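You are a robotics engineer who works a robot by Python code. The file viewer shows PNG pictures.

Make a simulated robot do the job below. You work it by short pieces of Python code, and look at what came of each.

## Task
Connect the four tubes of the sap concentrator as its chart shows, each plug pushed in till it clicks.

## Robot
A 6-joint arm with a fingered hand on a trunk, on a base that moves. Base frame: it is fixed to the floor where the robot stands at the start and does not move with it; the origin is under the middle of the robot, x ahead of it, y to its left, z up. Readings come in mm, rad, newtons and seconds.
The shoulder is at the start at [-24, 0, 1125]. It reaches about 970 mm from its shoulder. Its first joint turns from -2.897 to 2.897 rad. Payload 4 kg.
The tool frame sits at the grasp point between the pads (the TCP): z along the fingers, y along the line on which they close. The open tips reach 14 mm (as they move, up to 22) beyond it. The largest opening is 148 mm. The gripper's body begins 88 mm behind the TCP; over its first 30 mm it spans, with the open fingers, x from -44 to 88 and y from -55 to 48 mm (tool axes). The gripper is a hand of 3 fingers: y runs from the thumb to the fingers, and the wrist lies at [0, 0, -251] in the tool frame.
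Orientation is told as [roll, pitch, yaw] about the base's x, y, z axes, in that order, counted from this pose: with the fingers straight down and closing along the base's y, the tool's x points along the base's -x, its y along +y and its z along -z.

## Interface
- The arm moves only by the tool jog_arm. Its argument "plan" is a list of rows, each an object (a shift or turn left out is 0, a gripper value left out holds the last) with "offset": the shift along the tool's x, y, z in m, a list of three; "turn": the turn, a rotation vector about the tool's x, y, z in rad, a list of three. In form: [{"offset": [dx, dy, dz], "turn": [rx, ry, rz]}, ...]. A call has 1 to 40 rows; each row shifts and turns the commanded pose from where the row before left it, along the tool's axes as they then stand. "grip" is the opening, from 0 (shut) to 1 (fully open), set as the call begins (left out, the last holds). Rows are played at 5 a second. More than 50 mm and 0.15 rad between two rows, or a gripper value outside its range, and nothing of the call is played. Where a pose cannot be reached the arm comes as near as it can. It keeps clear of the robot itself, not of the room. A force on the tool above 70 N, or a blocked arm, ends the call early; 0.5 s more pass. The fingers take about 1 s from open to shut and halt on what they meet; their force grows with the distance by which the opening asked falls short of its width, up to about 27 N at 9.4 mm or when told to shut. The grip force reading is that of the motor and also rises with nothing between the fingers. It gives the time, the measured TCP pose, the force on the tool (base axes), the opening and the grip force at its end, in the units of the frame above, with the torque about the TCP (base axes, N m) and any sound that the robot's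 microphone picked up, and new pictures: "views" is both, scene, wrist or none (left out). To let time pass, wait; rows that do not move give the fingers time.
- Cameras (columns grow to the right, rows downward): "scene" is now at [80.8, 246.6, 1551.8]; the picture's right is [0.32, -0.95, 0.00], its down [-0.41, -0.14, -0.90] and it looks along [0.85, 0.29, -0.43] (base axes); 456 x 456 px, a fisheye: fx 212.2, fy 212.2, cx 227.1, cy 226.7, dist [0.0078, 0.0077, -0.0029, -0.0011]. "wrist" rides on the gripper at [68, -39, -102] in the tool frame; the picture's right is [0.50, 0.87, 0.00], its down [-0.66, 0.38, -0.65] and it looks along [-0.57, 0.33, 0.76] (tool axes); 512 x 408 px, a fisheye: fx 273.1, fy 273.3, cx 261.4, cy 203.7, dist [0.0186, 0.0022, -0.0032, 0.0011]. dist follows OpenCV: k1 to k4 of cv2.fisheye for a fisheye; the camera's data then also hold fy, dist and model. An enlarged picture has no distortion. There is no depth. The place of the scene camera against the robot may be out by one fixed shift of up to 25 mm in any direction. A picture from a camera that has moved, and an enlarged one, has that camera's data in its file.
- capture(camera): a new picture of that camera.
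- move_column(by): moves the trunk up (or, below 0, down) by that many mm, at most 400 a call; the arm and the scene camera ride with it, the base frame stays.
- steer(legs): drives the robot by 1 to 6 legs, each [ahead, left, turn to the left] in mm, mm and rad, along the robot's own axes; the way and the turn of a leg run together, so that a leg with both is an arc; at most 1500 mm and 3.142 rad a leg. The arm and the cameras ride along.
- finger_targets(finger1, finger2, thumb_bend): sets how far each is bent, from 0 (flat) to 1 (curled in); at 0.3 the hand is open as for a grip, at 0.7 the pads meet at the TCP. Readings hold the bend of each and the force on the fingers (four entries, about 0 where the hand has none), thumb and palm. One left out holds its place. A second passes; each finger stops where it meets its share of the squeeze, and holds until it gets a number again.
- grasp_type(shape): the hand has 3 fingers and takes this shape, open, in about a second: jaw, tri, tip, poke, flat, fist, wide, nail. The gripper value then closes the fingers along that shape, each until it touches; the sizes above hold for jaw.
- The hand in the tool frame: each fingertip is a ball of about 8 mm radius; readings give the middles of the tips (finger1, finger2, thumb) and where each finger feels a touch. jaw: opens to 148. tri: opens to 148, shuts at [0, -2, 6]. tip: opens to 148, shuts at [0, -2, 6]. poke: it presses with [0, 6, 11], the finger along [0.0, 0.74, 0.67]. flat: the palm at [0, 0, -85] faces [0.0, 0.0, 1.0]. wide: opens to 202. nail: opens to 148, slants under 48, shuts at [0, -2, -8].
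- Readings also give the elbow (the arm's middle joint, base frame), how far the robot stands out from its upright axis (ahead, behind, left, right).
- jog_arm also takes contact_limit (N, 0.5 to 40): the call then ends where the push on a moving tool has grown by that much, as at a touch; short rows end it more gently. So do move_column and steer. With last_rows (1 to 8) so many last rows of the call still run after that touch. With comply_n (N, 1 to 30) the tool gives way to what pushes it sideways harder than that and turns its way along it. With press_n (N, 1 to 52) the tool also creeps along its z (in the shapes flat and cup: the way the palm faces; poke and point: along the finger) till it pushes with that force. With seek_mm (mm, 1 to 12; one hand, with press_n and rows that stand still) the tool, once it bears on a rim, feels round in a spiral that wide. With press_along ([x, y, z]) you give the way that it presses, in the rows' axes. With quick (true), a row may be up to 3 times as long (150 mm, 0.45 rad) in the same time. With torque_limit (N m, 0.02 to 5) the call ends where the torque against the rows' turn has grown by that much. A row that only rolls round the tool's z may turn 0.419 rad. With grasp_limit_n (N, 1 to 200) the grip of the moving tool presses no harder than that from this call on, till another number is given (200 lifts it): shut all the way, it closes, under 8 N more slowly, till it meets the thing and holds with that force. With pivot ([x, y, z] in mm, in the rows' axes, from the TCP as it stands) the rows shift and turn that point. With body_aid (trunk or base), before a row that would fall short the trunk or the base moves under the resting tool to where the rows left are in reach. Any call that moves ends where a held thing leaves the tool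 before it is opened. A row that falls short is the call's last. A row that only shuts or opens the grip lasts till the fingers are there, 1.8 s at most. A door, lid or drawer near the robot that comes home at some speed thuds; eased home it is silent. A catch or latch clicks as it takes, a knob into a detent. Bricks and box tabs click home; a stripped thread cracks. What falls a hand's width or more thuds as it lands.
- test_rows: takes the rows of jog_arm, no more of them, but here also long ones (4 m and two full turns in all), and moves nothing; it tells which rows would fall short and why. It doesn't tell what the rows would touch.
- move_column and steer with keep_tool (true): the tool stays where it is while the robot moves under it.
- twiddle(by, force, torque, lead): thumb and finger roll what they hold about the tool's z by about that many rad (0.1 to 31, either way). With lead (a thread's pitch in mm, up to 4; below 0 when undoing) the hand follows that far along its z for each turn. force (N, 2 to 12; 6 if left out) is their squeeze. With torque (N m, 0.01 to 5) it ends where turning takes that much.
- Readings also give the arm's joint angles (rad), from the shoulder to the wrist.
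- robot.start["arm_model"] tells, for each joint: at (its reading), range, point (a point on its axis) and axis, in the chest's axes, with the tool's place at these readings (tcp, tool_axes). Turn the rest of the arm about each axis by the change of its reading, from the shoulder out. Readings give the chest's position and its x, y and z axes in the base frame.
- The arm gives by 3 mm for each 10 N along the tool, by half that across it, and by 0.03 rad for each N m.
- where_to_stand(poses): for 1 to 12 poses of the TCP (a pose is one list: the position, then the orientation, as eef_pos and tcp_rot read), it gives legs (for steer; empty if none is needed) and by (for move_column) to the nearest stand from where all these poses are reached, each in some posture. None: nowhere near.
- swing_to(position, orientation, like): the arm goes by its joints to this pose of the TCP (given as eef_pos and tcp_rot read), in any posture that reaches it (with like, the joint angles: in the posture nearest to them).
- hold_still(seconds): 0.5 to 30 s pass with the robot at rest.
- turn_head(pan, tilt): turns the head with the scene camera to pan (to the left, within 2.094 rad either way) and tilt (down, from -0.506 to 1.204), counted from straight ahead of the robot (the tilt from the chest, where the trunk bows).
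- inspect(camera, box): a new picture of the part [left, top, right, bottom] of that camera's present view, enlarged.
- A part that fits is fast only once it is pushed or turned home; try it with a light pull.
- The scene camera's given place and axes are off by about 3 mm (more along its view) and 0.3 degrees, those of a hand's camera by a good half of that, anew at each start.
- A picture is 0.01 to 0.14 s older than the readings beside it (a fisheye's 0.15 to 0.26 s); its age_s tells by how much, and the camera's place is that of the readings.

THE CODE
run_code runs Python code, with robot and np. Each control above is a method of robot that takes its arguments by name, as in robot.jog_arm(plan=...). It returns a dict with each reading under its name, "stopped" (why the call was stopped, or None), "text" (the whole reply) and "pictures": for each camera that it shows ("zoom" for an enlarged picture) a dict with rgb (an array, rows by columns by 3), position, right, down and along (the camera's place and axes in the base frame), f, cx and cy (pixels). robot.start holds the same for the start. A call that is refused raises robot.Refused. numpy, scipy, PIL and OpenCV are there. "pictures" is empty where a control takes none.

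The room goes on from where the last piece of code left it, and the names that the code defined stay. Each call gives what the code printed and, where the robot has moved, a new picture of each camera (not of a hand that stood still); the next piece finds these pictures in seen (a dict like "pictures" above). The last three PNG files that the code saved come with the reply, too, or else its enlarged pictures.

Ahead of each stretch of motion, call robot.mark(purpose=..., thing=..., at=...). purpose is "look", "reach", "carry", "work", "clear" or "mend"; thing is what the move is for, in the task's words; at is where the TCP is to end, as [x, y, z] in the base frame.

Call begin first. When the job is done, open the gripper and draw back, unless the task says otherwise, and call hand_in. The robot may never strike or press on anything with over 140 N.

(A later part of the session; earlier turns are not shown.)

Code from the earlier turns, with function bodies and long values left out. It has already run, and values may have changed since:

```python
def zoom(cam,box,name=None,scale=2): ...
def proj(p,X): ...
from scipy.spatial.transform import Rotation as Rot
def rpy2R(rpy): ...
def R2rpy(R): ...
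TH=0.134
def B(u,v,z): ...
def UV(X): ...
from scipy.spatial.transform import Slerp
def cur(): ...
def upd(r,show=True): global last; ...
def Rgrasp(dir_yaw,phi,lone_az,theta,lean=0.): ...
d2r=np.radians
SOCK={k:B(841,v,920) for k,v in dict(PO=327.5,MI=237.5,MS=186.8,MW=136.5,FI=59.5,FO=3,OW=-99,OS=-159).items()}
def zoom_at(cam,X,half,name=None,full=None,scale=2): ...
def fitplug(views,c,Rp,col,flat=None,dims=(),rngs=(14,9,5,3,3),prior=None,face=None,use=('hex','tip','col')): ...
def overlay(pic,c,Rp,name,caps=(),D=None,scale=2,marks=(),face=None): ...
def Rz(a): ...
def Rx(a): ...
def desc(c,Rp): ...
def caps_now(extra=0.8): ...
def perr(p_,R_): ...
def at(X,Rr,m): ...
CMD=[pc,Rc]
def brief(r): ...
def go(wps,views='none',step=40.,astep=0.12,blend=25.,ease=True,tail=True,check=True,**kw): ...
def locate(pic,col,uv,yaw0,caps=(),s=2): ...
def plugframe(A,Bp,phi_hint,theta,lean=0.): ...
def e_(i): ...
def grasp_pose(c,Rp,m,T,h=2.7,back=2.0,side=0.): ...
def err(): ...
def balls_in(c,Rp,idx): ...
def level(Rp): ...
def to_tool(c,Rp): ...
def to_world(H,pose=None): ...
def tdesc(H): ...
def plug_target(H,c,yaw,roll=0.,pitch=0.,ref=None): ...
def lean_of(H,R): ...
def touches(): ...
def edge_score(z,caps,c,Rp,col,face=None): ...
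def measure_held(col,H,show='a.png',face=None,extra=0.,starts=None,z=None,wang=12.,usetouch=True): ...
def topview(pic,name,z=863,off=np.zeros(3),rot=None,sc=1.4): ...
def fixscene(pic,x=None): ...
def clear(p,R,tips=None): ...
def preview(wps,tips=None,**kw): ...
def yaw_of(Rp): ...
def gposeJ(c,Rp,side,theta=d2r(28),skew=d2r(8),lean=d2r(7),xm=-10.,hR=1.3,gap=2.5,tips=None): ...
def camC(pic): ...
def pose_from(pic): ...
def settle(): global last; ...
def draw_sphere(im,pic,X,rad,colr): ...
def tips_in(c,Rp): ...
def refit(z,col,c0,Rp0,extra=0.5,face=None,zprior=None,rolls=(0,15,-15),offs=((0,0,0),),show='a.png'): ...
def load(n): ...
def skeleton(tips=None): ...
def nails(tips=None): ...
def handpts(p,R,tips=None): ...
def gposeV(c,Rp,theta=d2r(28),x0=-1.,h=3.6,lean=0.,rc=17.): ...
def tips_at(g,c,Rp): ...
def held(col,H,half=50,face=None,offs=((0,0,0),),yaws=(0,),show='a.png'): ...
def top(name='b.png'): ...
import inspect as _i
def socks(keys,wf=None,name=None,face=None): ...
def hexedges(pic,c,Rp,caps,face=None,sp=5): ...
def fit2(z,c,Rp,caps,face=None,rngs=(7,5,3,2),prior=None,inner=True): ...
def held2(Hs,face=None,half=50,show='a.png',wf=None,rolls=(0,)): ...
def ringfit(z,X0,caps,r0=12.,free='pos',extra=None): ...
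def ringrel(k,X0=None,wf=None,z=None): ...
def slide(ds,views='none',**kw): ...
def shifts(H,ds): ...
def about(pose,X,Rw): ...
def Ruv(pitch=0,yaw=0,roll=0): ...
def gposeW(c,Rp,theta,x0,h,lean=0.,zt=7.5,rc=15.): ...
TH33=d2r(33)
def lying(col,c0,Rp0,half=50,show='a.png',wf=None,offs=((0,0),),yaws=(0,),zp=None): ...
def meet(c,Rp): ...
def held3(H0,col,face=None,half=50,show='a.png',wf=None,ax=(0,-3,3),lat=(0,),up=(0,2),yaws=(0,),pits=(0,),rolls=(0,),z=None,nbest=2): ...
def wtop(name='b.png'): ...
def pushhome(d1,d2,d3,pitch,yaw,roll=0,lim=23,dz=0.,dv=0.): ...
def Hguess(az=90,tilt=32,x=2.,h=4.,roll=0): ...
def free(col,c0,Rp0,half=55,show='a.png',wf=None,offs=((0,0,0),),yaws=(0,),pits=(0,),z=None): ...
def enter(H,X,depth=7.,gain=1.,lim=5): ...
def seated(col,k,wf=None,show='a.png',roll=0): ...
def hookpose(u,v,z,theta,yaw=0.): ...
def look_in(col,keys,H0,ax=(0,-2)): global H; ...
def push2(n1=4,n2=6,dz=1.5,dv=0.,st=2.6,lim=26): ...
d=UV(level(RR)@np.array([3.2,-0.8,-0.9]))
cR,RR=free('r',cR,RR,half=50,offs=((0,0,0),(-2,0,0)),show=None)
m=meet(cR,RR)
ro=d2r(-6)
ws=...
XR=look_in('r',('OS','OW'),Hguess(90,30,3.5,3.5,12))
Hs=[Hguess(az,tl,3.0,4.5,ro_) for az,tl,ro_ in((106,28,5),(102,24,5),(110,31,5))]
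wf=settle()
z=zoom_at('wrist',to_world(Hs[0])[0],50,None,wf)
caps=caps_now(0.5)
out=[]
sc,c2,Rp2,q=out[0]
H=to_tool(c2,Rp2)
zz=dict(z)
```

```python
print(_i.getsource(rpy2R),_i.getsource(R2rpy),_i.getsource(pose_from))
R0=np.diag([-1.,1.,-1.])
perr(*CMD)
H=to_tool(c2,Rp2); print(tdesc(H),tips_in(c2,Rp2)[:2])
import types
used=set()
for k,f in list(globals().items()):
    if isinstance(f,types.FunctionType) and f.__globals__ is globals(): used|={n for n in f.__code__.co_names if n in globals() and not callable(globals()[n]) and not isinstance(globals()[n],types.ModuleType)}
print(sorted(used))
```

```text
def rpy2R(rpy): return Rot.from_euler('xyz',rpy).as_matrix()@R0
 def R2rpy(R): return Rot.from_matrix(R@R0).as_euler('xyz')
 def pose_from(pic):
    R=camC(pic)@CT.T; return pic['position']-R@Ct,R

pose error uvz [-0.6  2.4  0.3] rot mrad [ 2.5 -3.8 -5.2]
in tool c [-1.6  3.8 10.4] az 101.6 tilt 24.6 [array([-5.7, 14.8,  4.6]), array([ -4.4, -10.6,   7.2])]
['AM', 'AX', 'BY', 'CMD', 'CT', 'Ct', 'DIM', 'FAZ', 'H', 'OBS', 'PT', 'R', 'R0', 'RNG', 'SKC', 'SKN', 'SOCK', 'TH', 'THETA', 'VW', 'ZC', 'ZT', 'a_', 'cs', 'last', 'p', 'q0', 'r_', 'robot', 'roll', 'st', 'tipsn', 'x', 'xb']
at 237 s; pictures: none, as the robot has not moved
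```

```python
def quickfit(col,Hs,face=840,show='a.png',keys=()):
    wf=settle(); z=zoom_at('wrist',to_world(Hs[0])[0],50,None,wf); zs={k:zoom_at('wrist',SOCK[k],45,None,wf) for k in keys}; caps=caps_now(0.5); out=[]
    for H_ in Hs:
        cs,Rs=to_world(H_); ax_=Rs[:,0]; pr=lambda c,R:list((c-cs)*0.3)+list(np.cross(R[:,0],ax_)*3)
        try:
            c2,Rp2,D,q=fitplug([(z,caps)],cs,Rs,col,rngs=(18,10,6),prior=pr,face=face); c2,Rp2,q=fit2(z,c2,Rp2,caps,face); out.append((q[0],c2,Rp2,q))
        except Exception as e: pass
    out.sort(key=lambda x:-x[0])
    for sc,c2,Rp2,q in out[:2]: print(desc(c2,Rp2),'tip',np.round(UV(c2+27*Rp2[:,0]),1),q,tdesc(to_tool(c2,Rp2)))
    sc,c2,Rp2,q=out[0]; print('tips',tips_in(c2,Rp2)[:2])
    zz=dict(z); zz['rgb']=(255*(z['rgb']/255.)**0.7).astype(np.uint8); overlay(zz,c2,Rp2,show,caps=caps,face=face)
    global H
    H=to_tool(c2,Rp2)
    return {k:ringrel(k,SOCK[k]+B(0.5,-0.3,1.5),wf,zs[k]) for k in zs}
def varH(H,dyaw,dpit):
    c,Rp=to_world(H); return to_tool(c,Ruv(d2r(dpit),d2r(dyaw))@Rp)
XOS=XR['OW']+B(0.3,-60.3,0); print(UV(XOS),UV(XR['OS']))
XOS=(XOS+XR['OS'])/2
c,Rp=to_world(H); tip=c+27*Rp[:,0]; d=UV(XOS-tip)
w=about(tuple(CMD),tip-err(),Ruv(d2r(-3),d2r(5),d2r(-2))); w=(w[0]+B(d[0]-3.5,d[1]+0.7,d[2]-0.4),w[1])
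robot.mark(purpose='work',thing='push red plug into OUTLET SAP',at=[float(x) for x in w[0]+B(18,0,0)])
preview([w],step=5,astep=0.04)
r=go([w],step=5,astep=0.04,contact_limit=4)
XR=quickfit('r',[H,varH(H,-3,2)],keys=('OS','OW')); print(clear(*cur()))
```

```text
[ 840.49 -159.56  919.91] [ 840.57 -158.92  920.03]
5 rows; table (51.2, 55) box (23.0, 7) wall [47.2, 48.2, 49.3] (47.2, 10) | end ([(51.2, 55), (53.5, 0), (54.8, 56)], [(23.0, 7), (23.5, 8), (24.7, 12)], [(50.5, 10)])
every row is in reach
t 238.4 stopped None uvz [ 800.7 -156.7  924.5] F [ 0.5  0.9 -0.7] M [-0.03, -0.02, -0.04] bend [0.68, 0.7, 1.0] ff [10.1, 10.0, 0.0, 0.0, 0.1, 0.0] grip 9.8 
   tips [[12.3, 4.9, 4.4], [-11.9, 1.7, 1.8], [-0.2, 28.1, -38.8]] q [0.424, 0.483, 0.0, 1.304, 0.325, 0.702, -0.724]
   >> ['touch: [[8.0, 4.2, 4.2], [-6.3, 2.0, 7.9], -]']
pose error uvz [-1.6  0.2 -0. ] rot mrad [-0.3 -4.7  3.2]
uvz [ 809.5 -157.   918. ] yaw -5.5 pitch 5.3 roll 8.9 tip [ 836.3 -159.6  920.5] (114.4, 211, 0.64) in tool c [-1.3  3.6  9.9] az 102.7 tilt 23.4
uvz [ 809.5 -157.   918. ] yaw -5.5 pitch 5.3 roll 8.9 tip [ 836.3 -159.6  920.5] (114.4, 211, 0.64) in tool c [-1.3  3.6  9.9] az 102.7 tilt 23.4
tips [array([-4.1, 13.6,  3.7]), array([ -3.5, -10.6,   7.5])]
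OS [ 840.2 -158.9  920.2] (49, 0.1)
OW [840.2 -99.4 919.9] (92, 0.25)
([(51.5, 55), (53.7, 0), (55.1, 56)], [(23.9, 7), (24.4, 8), (25.8, 0)], [(51.8, 10)])
at 239 s; pictures: scene, wrist, a.png
```

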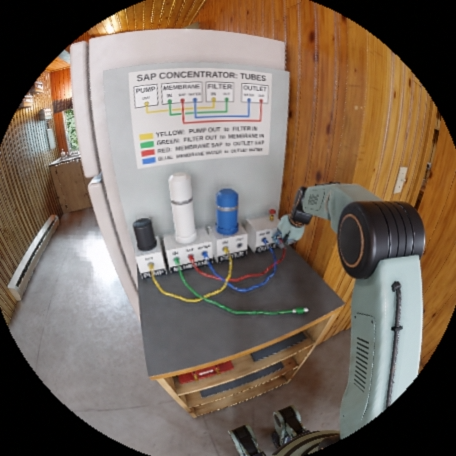

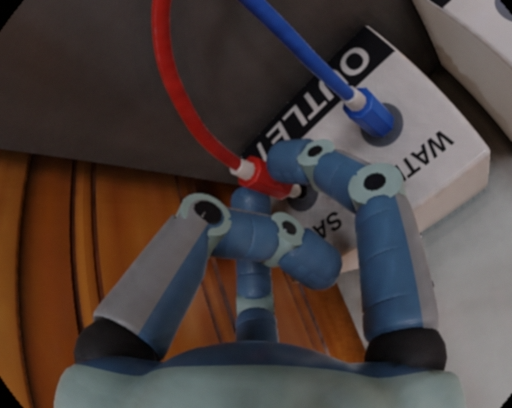

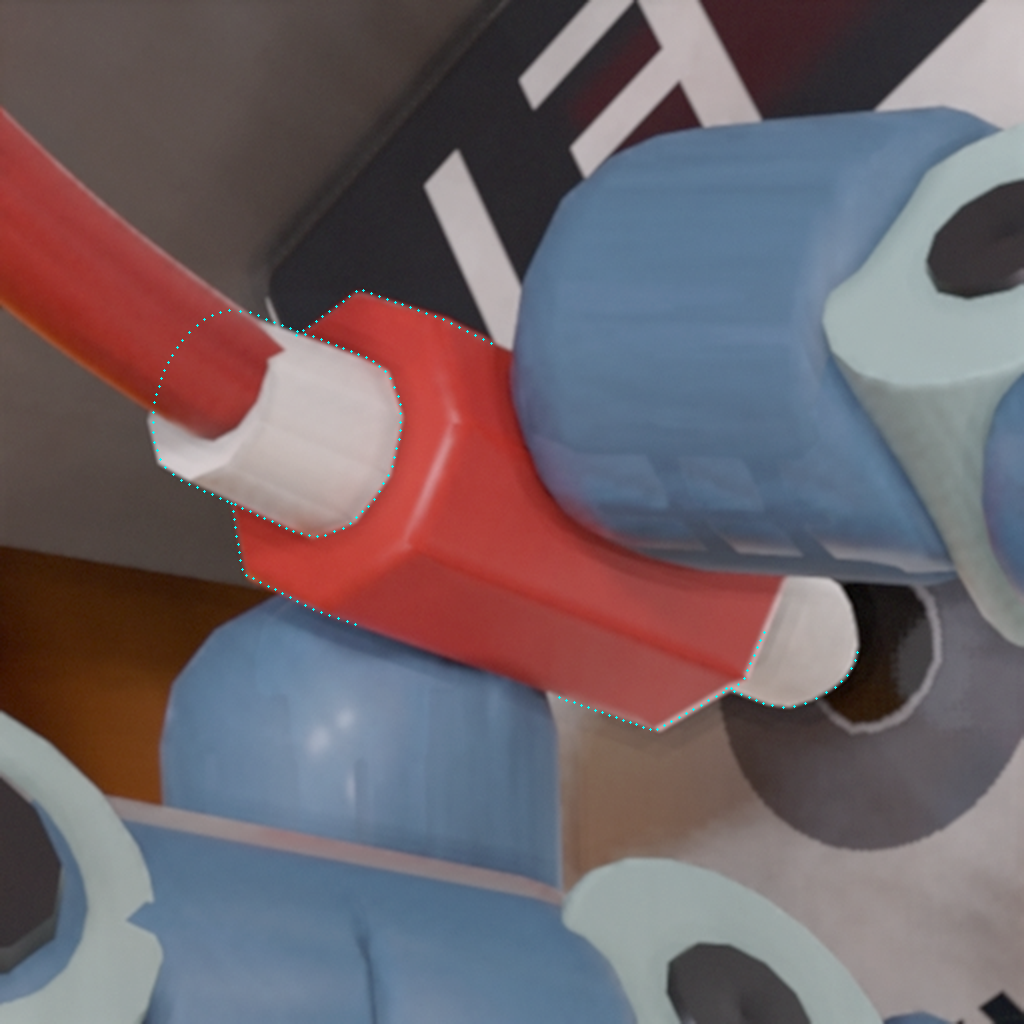

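```python
r=slide([(2.5,0.4,-0.3),(2.5,0.1,-0.1),(2.5,-0.2,0.2),(2.5,-0.5,0.5),(2.5,-0.7,0.7),(2.5,-0.6,0.6),(2,-0.2,0.2)],contact_limit=8)
XR=quickfit('r',[varH(H,3,-3),H,shifts(varH(H,4,-4),(-2.5,))[0]],keys=('OS','OW')); print(clear(*cur()))
```

```text
t 240.4 stopped None uvz [ 817.2 -157.9  926.5] F [-5.4  0.9 -0.8] M [0.03, 0.06, 0.0] bend [0.69, 0.71, 1.0] ff [10.9, 10.4, 0.0, 0.1, 0.0, 0.0] grip 10.9 
   tips [[12.8, 0.9, 2.2], [-12.7, -1.6, 2.6], [-0.2, 28.1, -38.8]] q [0.414, 0.527, 0.0, 1.216, 0.3, 0.742, -0.691]
   >> ['touch: [[7.8, -0.2, 4.1], [-6.9, -0.5, 6.9], -]']
pose error uvz [-2.1  0.7  0.2] rot mrad [-0.4 -3.7  0.1]
uvz [ 821.3 -158.7  918.5] yaw -4.5 pitch 1.2 roll 9.7 tip [ 848.2 -160.8  919.1] (145.3, 195, 0.4) in tool c [-0.3 -0.7  8.6] az 101.4 tilt 27.3
uvz [ 823.8 -154.1  923.5] yaw 11.6 pitch 16.4 roll 5.5 tip [ 849.2 -148.9  931.1] (90.4, 161, 0.6) in tool c [3.3 4.5 5.2] az 86.2 tilt 10.7
tips [array([-4. , 13.3,  4.7]), array([ -1.5, -12.1,   6.4])]
OS [ 840.9 -159.7  919.7] (35, 0.07)
OW [ 842.  -100.8  919. ] (90, 0.23)
([(53.1, 55), (54.5, 56), (55.3, 0)], [(9.9, 7), (10.4, 8), (11.1, 12)], [(49.2, 10)])
at 240 s; pictures: scene, wrist, a.png
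```

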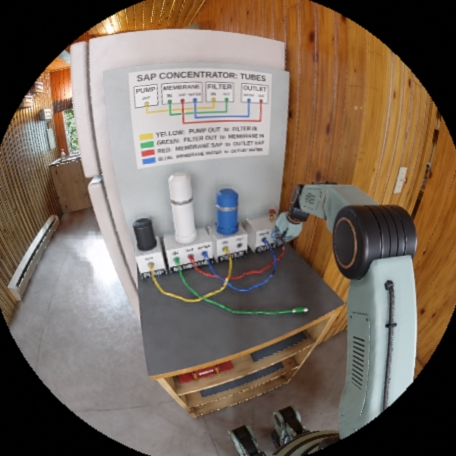

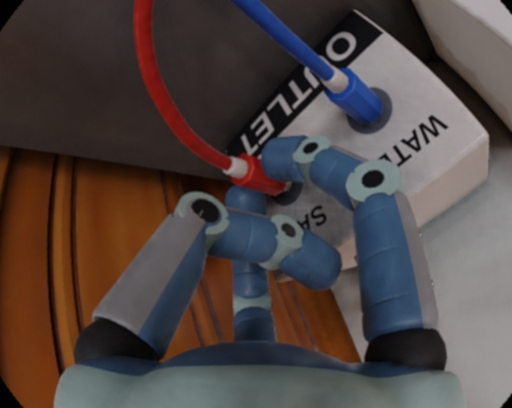

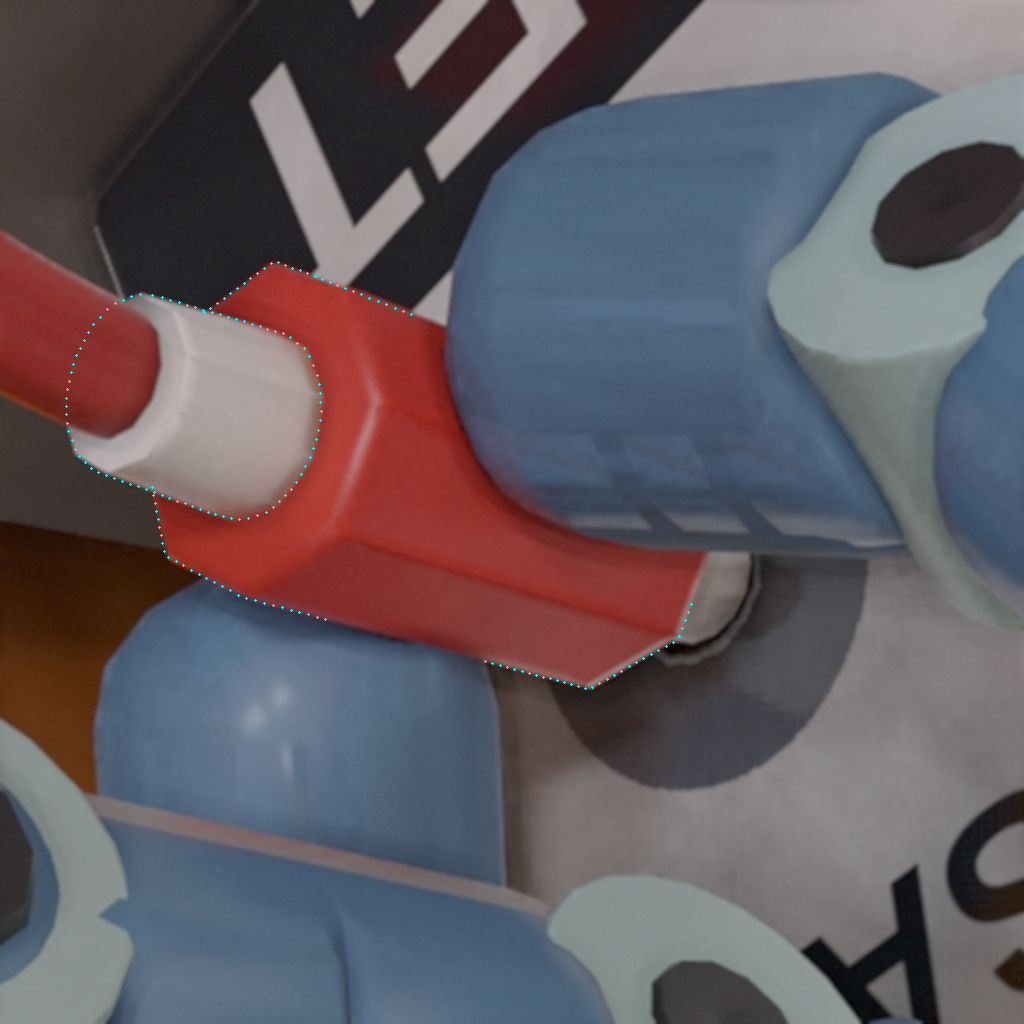

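```python
r=slide([(1.5,-1.0,0.2),(1.7,-0.8,0.2),(1.8,-0.3,0.2)],contact_limit=7)
XR=quickfit('r',[varH(H,2,-1),shifts(varH(H,2,-1),(-2.0,))[0]],keys=('OS','OW'))
```

```text
t 241.2 stopped None uvz [ 821.9 -159.5  927.8] F [-8.2  2.2 -0.7] M [-0.02, 0.04, -0.02] bend [0.69, 0.71, 1.0] ff [11.7, 10.0, 0.0, 0.1, 0.1, 0.0] grip 10.7 
   tips [[13.7, 0.1, 2.3], [-11.1, -2.2, 0.9], [-0.2, 28.1, -38.8]] q [0.415, 0.543, 0.0, 1.185, 0.297, 0.759, -0.684]
   >> ['touch: [[9.4, -1.5, 3.8], [-5.4, -1.1, 6.7], -]']
pose error uvz [-2.5  1.2  0.9] rot mrad [0.2 0.3 0.6]
uvz [ 824.1 -159.6  919.4] yaw -0.8 pitch -0.1 roll 8.6 tip [ 851.1 -160.   919.4] (148.4, 198, 0.36) in tool c [ 0.3 -1.6  8.2] az 97.3 tilt 28.2
uvz [ 824.1 -159.6  919.4] yaw -0.8 pitch -0.1 roll 8.6 tip [ 851.1 -160.   919.4] (148.4, 198, 0.36) in tool c [ 0.3 -1.6  8.2] az 97.3 tilt 28.2
tips [array([-2.8, 13.9,  4.3]), array([ -2.7, -10.9,   7.6])]
OS [ 841.1 -159.   920.1] (41, 0.13)
OW [ 842.1 -100.2  919.4] (92, 0.22)
at 241 s; pictures: scene, wrist, a.png
```

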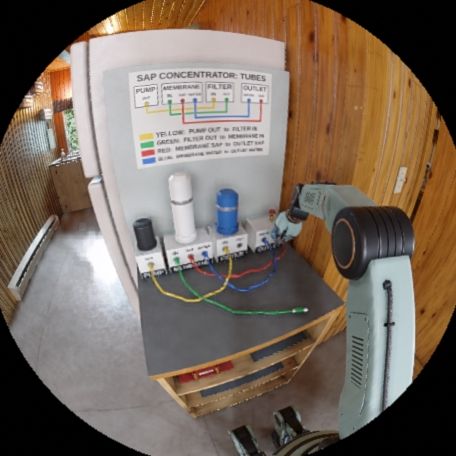

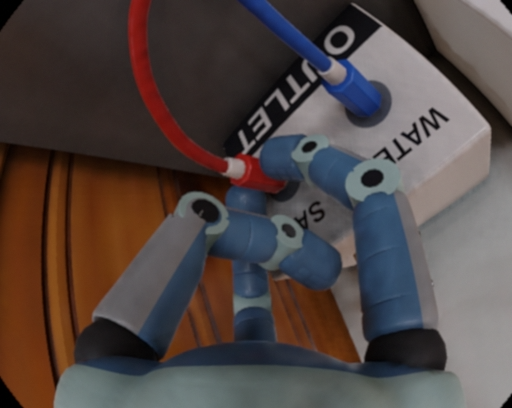

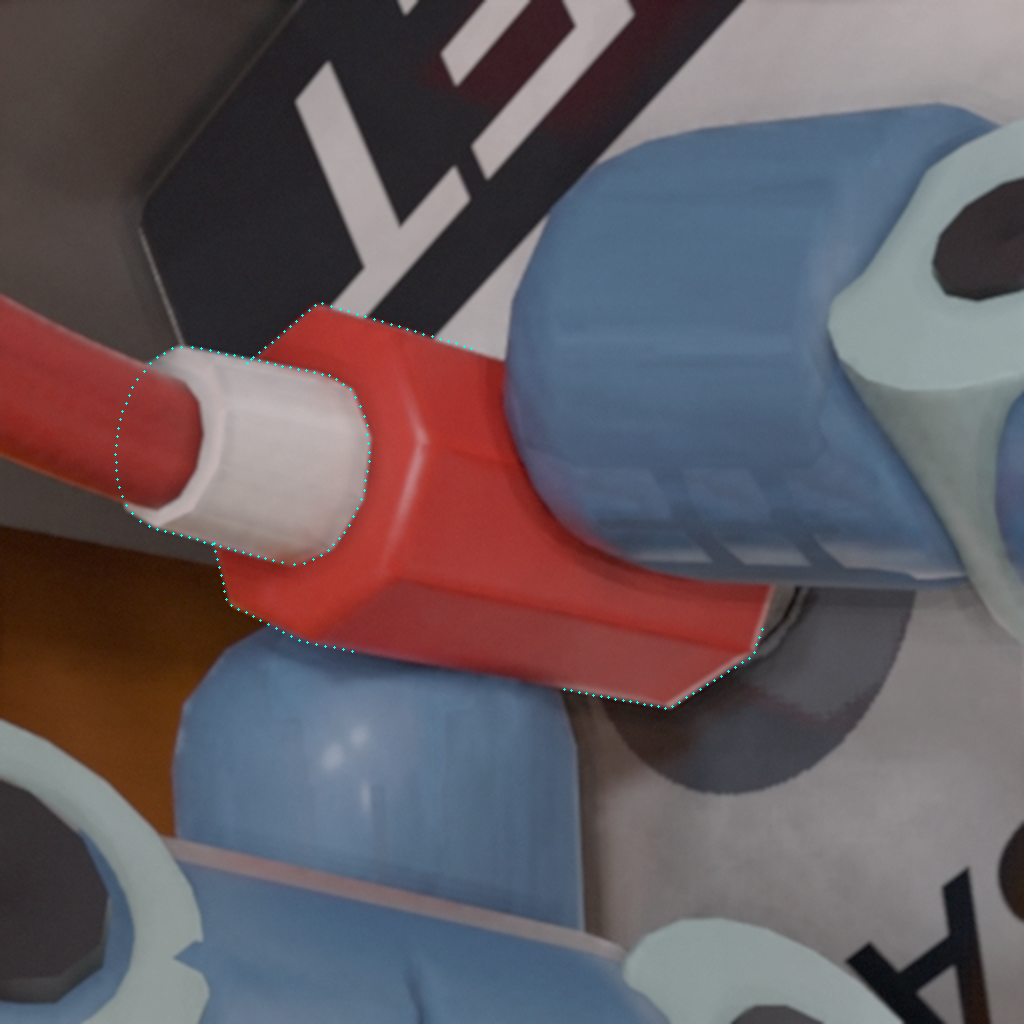

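```python
XOS=(XR['OS']+XR['OW']+B(0.3,-60.0,0))/2
r=slide([(-4,0,0),(-3.5,0,0)])
r=upd(robot.finger_targets(finger1=0.645,finger2=0.645),False); brief(r)
R_=Ruv(0,0,d2r(-4))@Rgrasp(0.,np.pi/2,0.,d2r(33),0.)
tgt=XOS+B(-17.2-18.6,0.5,1.0)-R_@np.array([0,7.5,6.]); print(UV(tgt),UV(CMD[0]),clear(tgt,R_))
for i in range(2):
    r=go([(tgt,R_)],step=9,astep=0.05,blend=2)
    if not r['stopped']: break
H=to_tool(XOS+B(-17.2,0,0),Rz(TH)@Rx(d2r(9)))
XR=quickfit('r',[H,varH(H,-3,2)],keys=('OS','OW')); m=meet(*to_world(H))
```

```text
t 241.8 stopped None uvz [ 816.9 -158.3  927. ] F [ 0.7  1.3 -1.5] M [0.02, 0.05, 0.0] bend [0.69, 0.7, 1.0] ff [11.3, 10.1, 0.0, 0.1, 0.0, 0.0] grip 10.8 
   tips [[13.7, 2.9, 4.0], [-12.0, 0.5, 2.1], [-0.2, 28.1, -38.8]] q [0.419, 0.527, 0.0, 1.218, 0.305, 0.74, -0.698]
   >> ['touch: [[8.6, 0.5, 4.3], [-7.4, 1.1, 7.8], -]']
pose error uvz [0.  2.5 0.1] rot mrad [-3.5 -3.  -0.1]
t 243.1 stopped None uvz [ 816.5 -160.5  926.1] F [0.2 0.6 0. ] M [0.02, 0.0, 0.01] bend [0.64, 0.64, 1.0] ff [0.0, 0.1, 0.0, 0.0, 0.1, 0.1] grip 0.2 
   tips [[16.6, 9.8, 6.1], [-16.6, 8.6, 4.9], [0.2, 28.6, -40.1]] q [0.419, 0.525, 0.0, 1.218, 0.305, 0.742, -0.7]
   >> ['mean force: [0.2, 0.56, -0.35]']
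[ 796.36 -159.07  921.7 ] [ 816.88 -160.73  926.93] ([(50.5, 55), (52.8, 0), (53.2, 56)], [(24.6, 0), (25.0, 54), (26.4, 6)], [(42.3, 10)])
t 244.6 stopped None uvz [ 795.3 -159.7  922.4] F [-0.7 -0.3  0.1] M [0.01, -0.01, 0.02] bend [0.64, 0.64, 1.0] ff [0.0, 0.0, 0.0, 0.0, 0.0, 0.1] grip 0.0 
   tips [[16.6, 9.8, 6.1], [-16.6, 8.6, 4.9], [0.5, 29.6, -37.9]] q [0.447, 0.443, 0.0, 1.421, 0.48, 0.578, -0.771]
pose error uvz [-1.1 -0.6  0.7] rot mrad [-0.2 -2.  -0.1]
uvz [ 825.1 -158.2  917.4] yaw -1.9 pitch 2.4 roll 10.0 tip [ 852.1 -159.1  918.5] (89.9, 143, 0.51) in tool c [ 0.2 21.2 18.1] az 92.5 tilt 30.9
uvz [ 825.1 -158.2  917.4] yaw -1.9 pitch 2.4 roll 10.0 tip [ 852.1 -159.2  918.5] (89.9, 143, 0.53) in tool c [ 0.2 21.2 18.1] az 92.5 tilt 30.9
tips [array([-16.6,  16.1,   2.7]), array([-17.2, -17.1,   5.3])]
OS [ 841.  -158.2  918.8] (29, 0.1)
OW [841.9 -99.2 918.3] (92, 0.19)
tips [array([-16.6,  16.1,   2.7]), array([-17.2, -17.1,   5.3])] meet [-18.   -0.6   2.6] [(49.8, 55), (52.0, 0), (52.5, 56)]
at 245 s; pictures: scene, wrist, a.png
```

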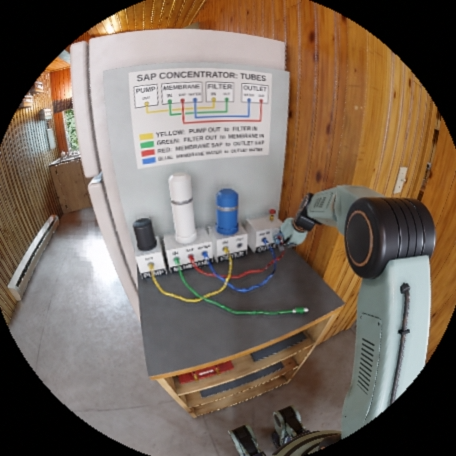

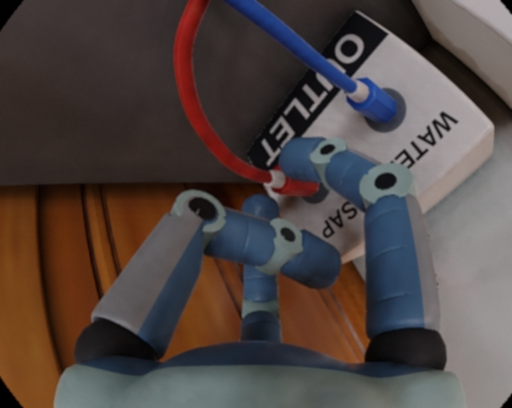

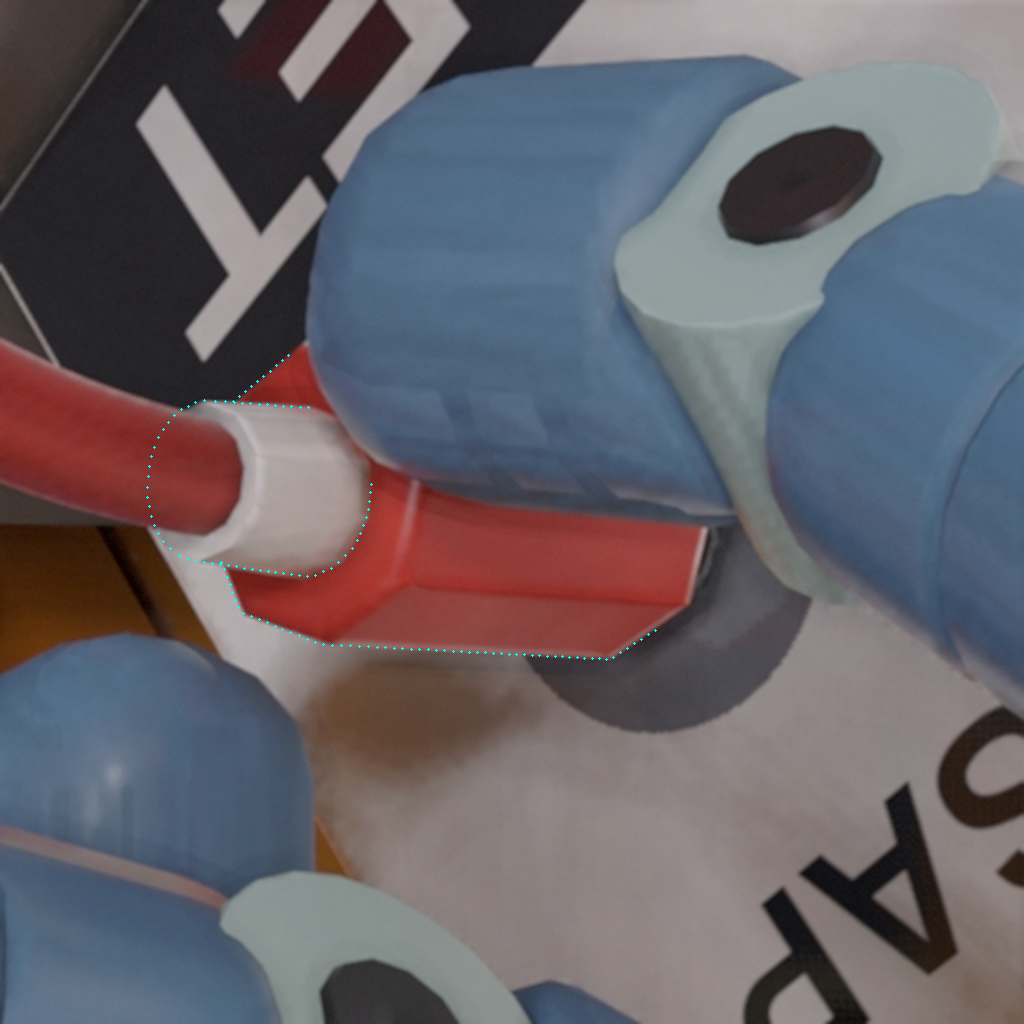

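```python
r=slide([(-0.3,0.4,-1.5)])
r=upd(robot.finger_targets(finger1=0.75,finger2=0.75),False); brief(r)
r=slide([(2.6,0,0.5)]*4+[(2.6,0,0.35)]*5,contact_limit=28)
wf=settle(); zz=zoom_at('wrist',XOS+B(-15,0,0),55,'a.png',wf)
```

```text
t 245.2 stopped None uvz [ 796.1 -158.2  920.7] F [0.1 0.4 0. ] M [-0.05, 0.05, 0.01] bend [0.64, 0.64, 1.0] ff [0.0, 0.0, 0.1, 0.0, 0.0, 0.0] grip 0.0 
   tips [[16.6, 9.8, 6.1], [-16.6, 8.6, 4.9], [-1.1, 28.7, -39.1]] q [0.445, 0.442, 0.0, 1.426, 0.482, 0.572, -0.773]
pose error uvz [0.  0.5 0.5] rot mrad [-0.2 -2.  -0.1]
t 246.2 stopped None uvz [ 797.  -157.9  920. ] F [ 4.2 -0.6 -0.2] M [0.02, -0.03, 0.02] bend [0.7, 0.7, 1.0] ff [7.7, 8.1, 0.0, 0.0, 0.0, 0.1] grip 8.3 
   tips [[10.2, 2.2, 3.5], [-8.8, 3.5, 4.0], [-0.9, 28.1, -39.6]] q [0.443, 0.445, 0.0, 1.422, 0.48, 0.572, -0.77]
   >> ['mean force: [2.19, 0.41, 0.05]', 'touch: [[4.3, 3.9, 4.1], [-4.8, 4.8, 4.9], -]']
t 248.4 stopped None uvz [ 812.3 -159.1  925.9] F [-16.9  -1.8  -0.7] M [0.01, 0.03, -0.03] bend [0.72, 0.73, 1.0] ff [12.8, 16.8, 0.0, 0.0, 0.0, 0.1] grip 14.3 
   tips [[10.1, -5.9, 0.9], [-9.1, -6.7, 0.5], [0.1, 29.5, -38.0]] q [0.429, 0.489, 0.0, 1.328, 0.426, 0.618, -0.703]
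   >> ['touch: [[5.7, -3.1, 2.1], [-5.5, -3.3, 2.9], -]', 'heard: snap']
pose error uvz [-7.1 -0.4  2. ] rot mrad [-1.2  3.   1.6]
at 248 s; pictures: scene, wrist, a.png
```

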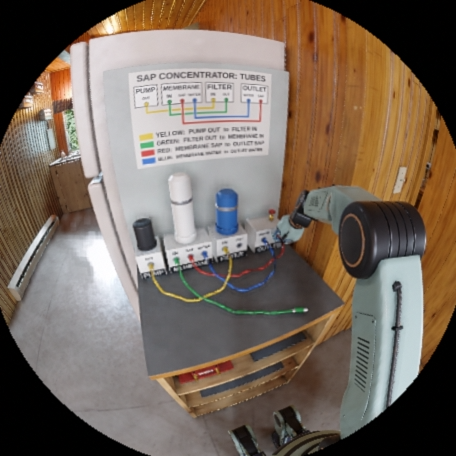

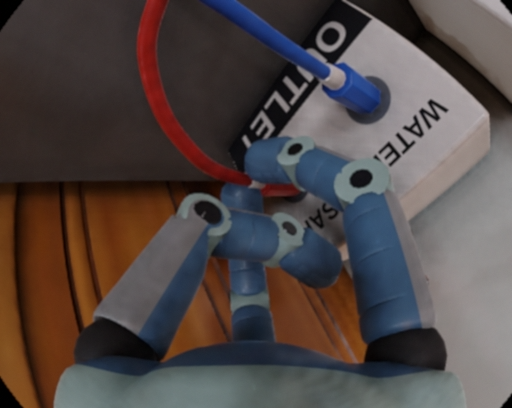

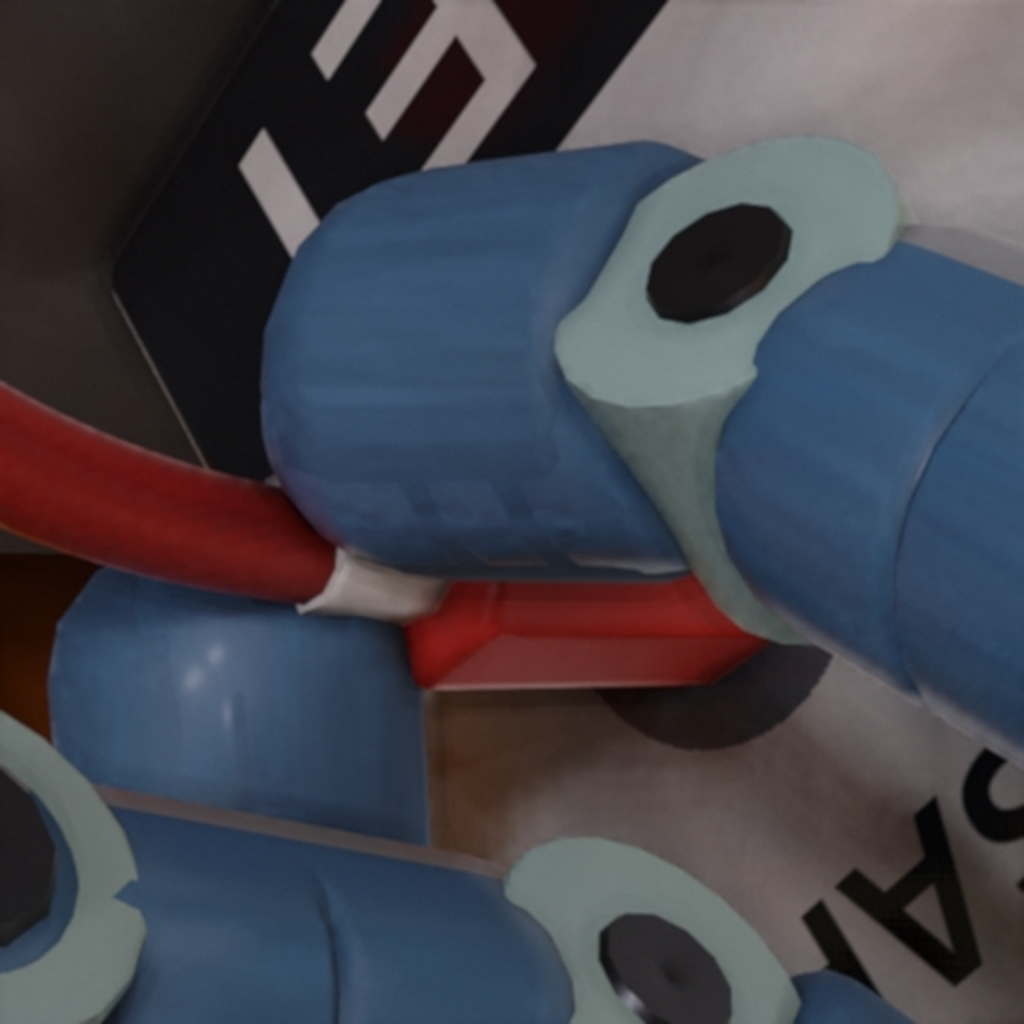

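```python
r=slide([(-5,0,-0.6),(-6,0,-0.7),(-5,0,-0.7),(-3.5,0,-0.4),(-1.5,0,0)])
robot.mark(purpose='clear',thing='red plug in OUTLET SAP',at=[float(x) for x in CMD[0]+B(-15,0,40)])
r=upd(robot.finger_targets(finger1=0.615,finger2=0.615),False); brief(r)
seated('r','OS',roll=10,show='c.png')
zz=fixscene(zoom('scene',[270,290,320,330])); 
c0=B(535,-68,867); cG,RG=locate(zz,'g',(proj(zz,c0)+0.5)*2,-111); ry=cG-zz['position']; cG=cG+ry*(867-cG[2])/ry[2]; print(UV(cG))
g=gposeW(cG,RG,TH33,-5,2.6,zt=6.0); pre=(g[0]+B(0,3,26),g[1])
sl=Slerp([0,1],Rot.from_matrix([CMD[1],g[1]]))
ws=[(CMD[0]+B(-4,0,12),CMD[1]),(CMD[0]+B(-14,4,38),sl(0.04).as_matrix()),(B(640,-95,958),sl(0.65).as_matrix()),pre]
preview(ws,step=32,blend=10); print(clear(*g))
_=top()
```

```text
t 249.8 stopped None uvz [ 800.8 -157.   921.5] F [ 6.5 -2.6 -0.1] M [0.0, -0.04, 0.01] bend [0.7, 0.7, 1.0] ff [5.4, 7.5, 0.0, 0.1, 0.0, 0.0] grip 6.1 
   tips [[9.2, 3.6, 4.4], [-10.1, 4.8, 4.1], [-0.3, 28.0, -39.8]] q [0.438, 0.45, 0.0, 1.408, 0.469, 0.574, -0.756]
   >> ['touch: [[3.0, 4.7, 3.8], [-5.5, 4.8, 5.2], -]']
pose error uvz [ 2.3  1.7 -0. ] rot mrad [-0.2 -4.   0.1]
t 250.9 stopped None uvz [ 798.5 -156.1  922.6] F [-0.4 -0.3 -0.8] M [-0.01, -0.01, 0.04] bend [0.61, 0.61, 1.0] ff [0.1, 0.0, 0.0, 0.0, 0.0, 0.0] grip 0.1 
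   tips [[22.0, 12.8, 5.7], [-22.2, 11.9, 6.0], [0.2, 29.2, -38.3]] q [0.438, 0.447, 0.0, 1.415, 0.471, 0.576, -0.757]
   >> ['mean force: [1.37, -0.43, -0.06]']
r uvz [ 829.6 -158.9  918.4] yaw -1.0 pitch 2.2 roll 9.0 (115.2, 190, 0.5) | ring (array([ 839.8, -158.5,  919.4]), (39, 0.13), 'rel', array([-10.2,  -0.5,  -1. ]))
g uvz [534.5 -64.8 865.9] yaw -111.0 pitch 0.0 roll 0.0 (70, 0.10799672748240559)
[533.94 -64.1  867.  ]
19 rows; table (28.0, 56) box (25.2, 54) wall [39.7, 44.5, 51.1] (39.7, 10) | end ([(28.0, 56), (28.8, 55), (30.0, 6)], [(88.5, 5), (99.0, 18), (99.0, 19)], [(173.4, 0)])
every row is in reach
([(2.0, 56), (2.8, 55), (4.0, 6)], [(99.0, 21), (99.0, 22), (99.0, 23)], [(170.4, 0)])
at 251 s; pictures: scene, wrist, c.png, b.png
```

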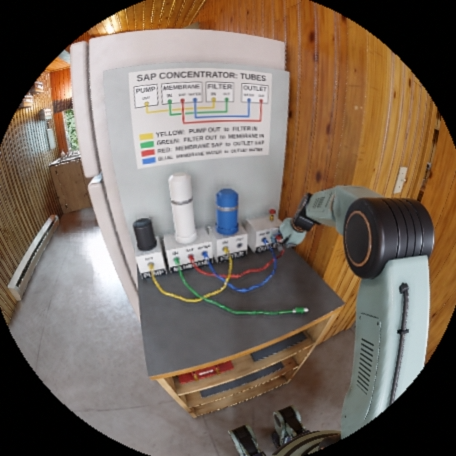

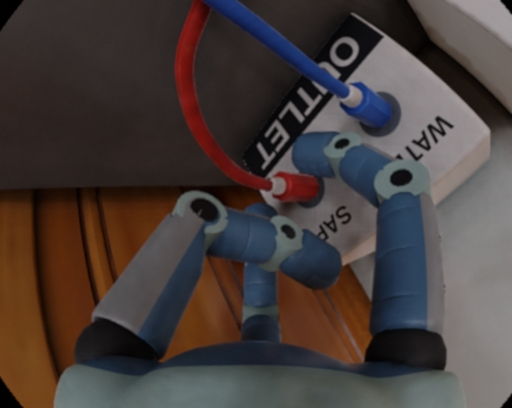

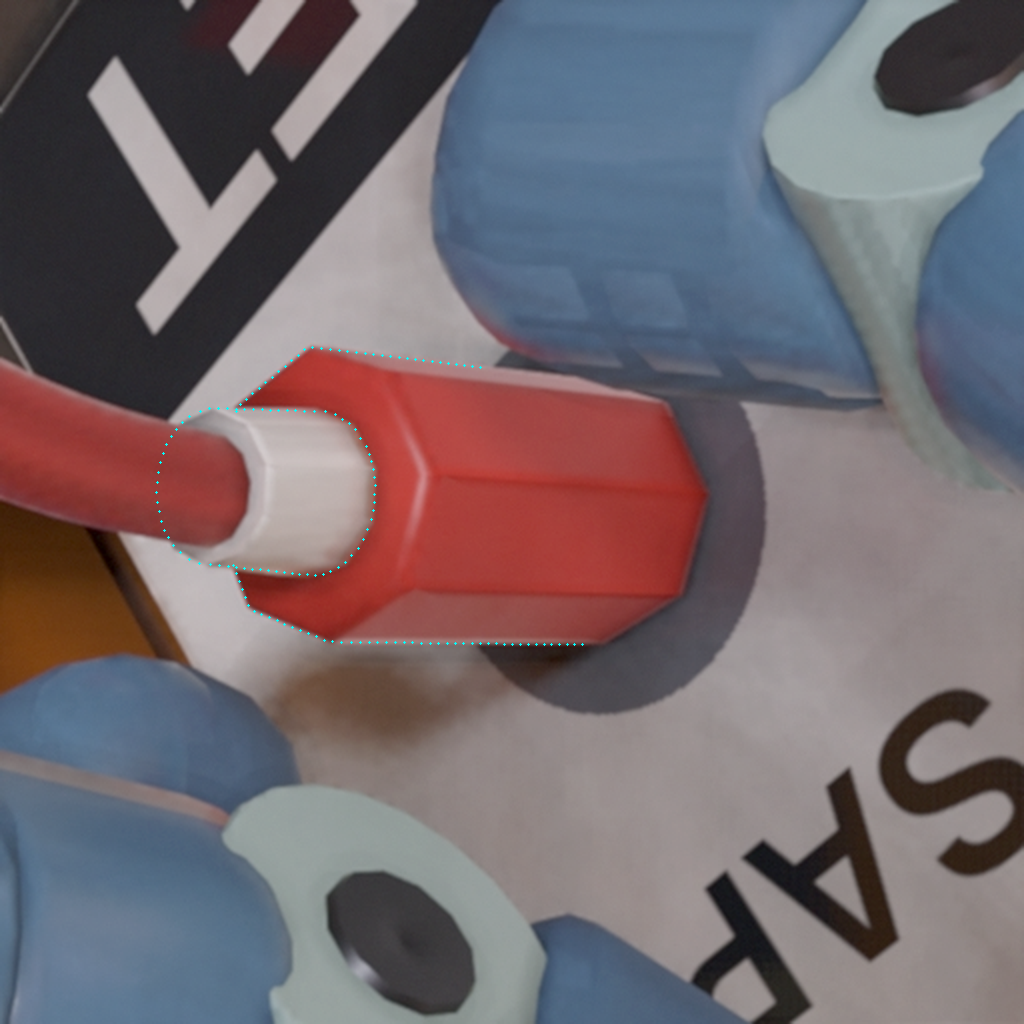

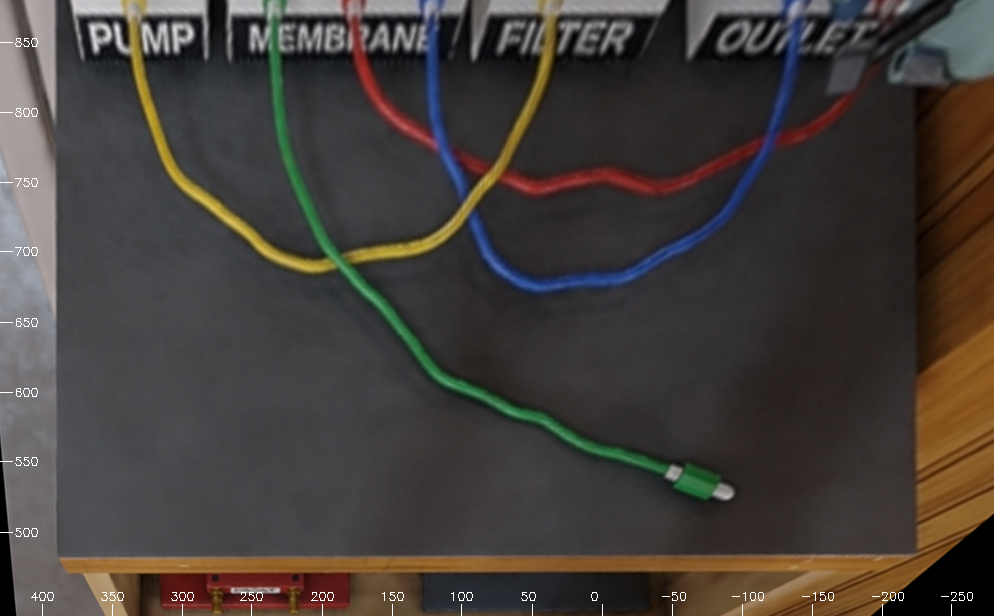

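```python
robot.mark(purpose='reach',thing='green tube, right plug',at=[float(x) for x in g[0]])
r=go(ws,step=32,blend=10)
assert not r['stopped']
cG,RG=lying('g',cG,RG,offs=((0,0),(3,-2),(-3,2)))
```

```text
t 255.4 stopped None uvz [537.4 -47.6 897.2] F [ 0.4  0.5 -0.6] M [-0.02, 0.01, 0.03] bend [0.61, 0.61, 1.0] ff [0.0, 0.0, 0.0, 0.0, 0.0, 0.0] grip 0.1 
   tips [[22.1, 13.0, 6.0], [-22.2, 11.9, 6.0], [0.2, 29.2, -38.3]] q [0.016, 0.175, 0.0, 1.93, -0.602, 1.129, 2.262]
pose error uvz [-1.8 -0.1  0.7] rot mrad [-3.4  2.4  2.5]
g uvz [533.8 -65.4 867.3] yaw -111.1 pitch 0.1 roll -0.5 (191.4, 307, 0.64)
g uvz [533.8 -65.4 867.3] yaw -111.1 pitch 0.1 roll -0.5 (191.4, 307, 0.64)
at 255 s; pictures: scene, wrist, a.png
```

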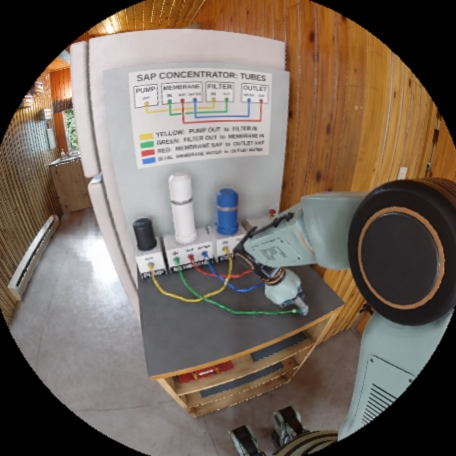

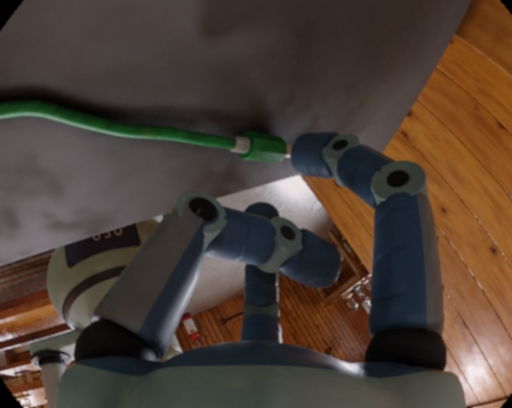

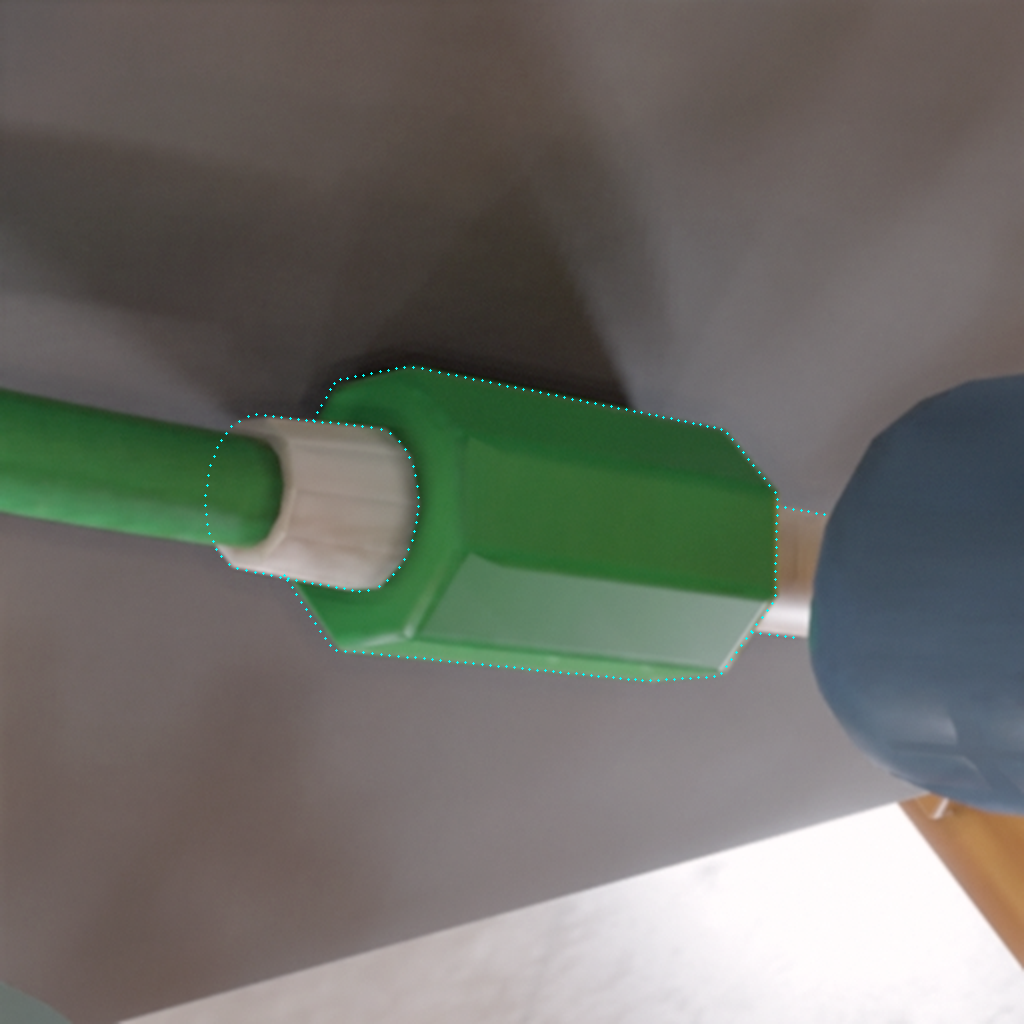

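```python
import inspect as _ins
print(cG, UV(cG), CMD[0], UV(CMD[0]))
```

```text
[537.73   6.48 867.28] [533.78 -65.42 867.28] [540.67  24.95 896.55] [539.15 -47.51 896.55]
at 255 s; pictures: none, as the robot has not moved
```

```python
g=gposeW(cG,RG,TH33,-5,2.6,zt=6.0)
robot.mark(purpose='reach',thing='green tube, right plug',at=[float(x) for x in g[0]])
go([(g[0]-err()*0.4,g[1])],step=12)
cG,RG=lying('g',cG,RG,offs=((0,0),(-2,0))); m=meet(cG,RG)
```

```text
t 256.5 stopped None uvz [536.9 -52.3 871.1] F [-0.1 -0.2 -0.1] M [-0.01, 0.0, 0.01] bend [0.61, 0.61, 1.0] ff [0.1, 0.0, 0.0, 0.1, 0.0, 0.0] grip 0.1 
   tips [[22.1, 13.0, 6.0], [-22.2, 11.9, 6.0], [0.2, 29.2, -38.3]] q [0.023, 0.216, 0.0, 1.955, -0.623, 1.073, 2.299]
pose error uvz [-2.2 -0.6 -0. ] rot mrad [-3.4  2.4  4.8]
g uvz [533.  -64.6 865.3] yaw -109.1 pitch 1.0 roll 2.0 (125.6, 253, 0.79)
g uvz [533.  -64.6 865.3] yaw -109.1 pitch 1.0 roll 2.0 (124.6, 253, 0.8)
tips [array([-1.5, 22.4,  8. ]), array([ -3.7, -21.8,   7.4])] meet [-6.7  0.5  5. ] [(2.8, 56), (3.4, 55), (4.7, 6)]
at 257 s; pictures: scene, wrist, a.png
```

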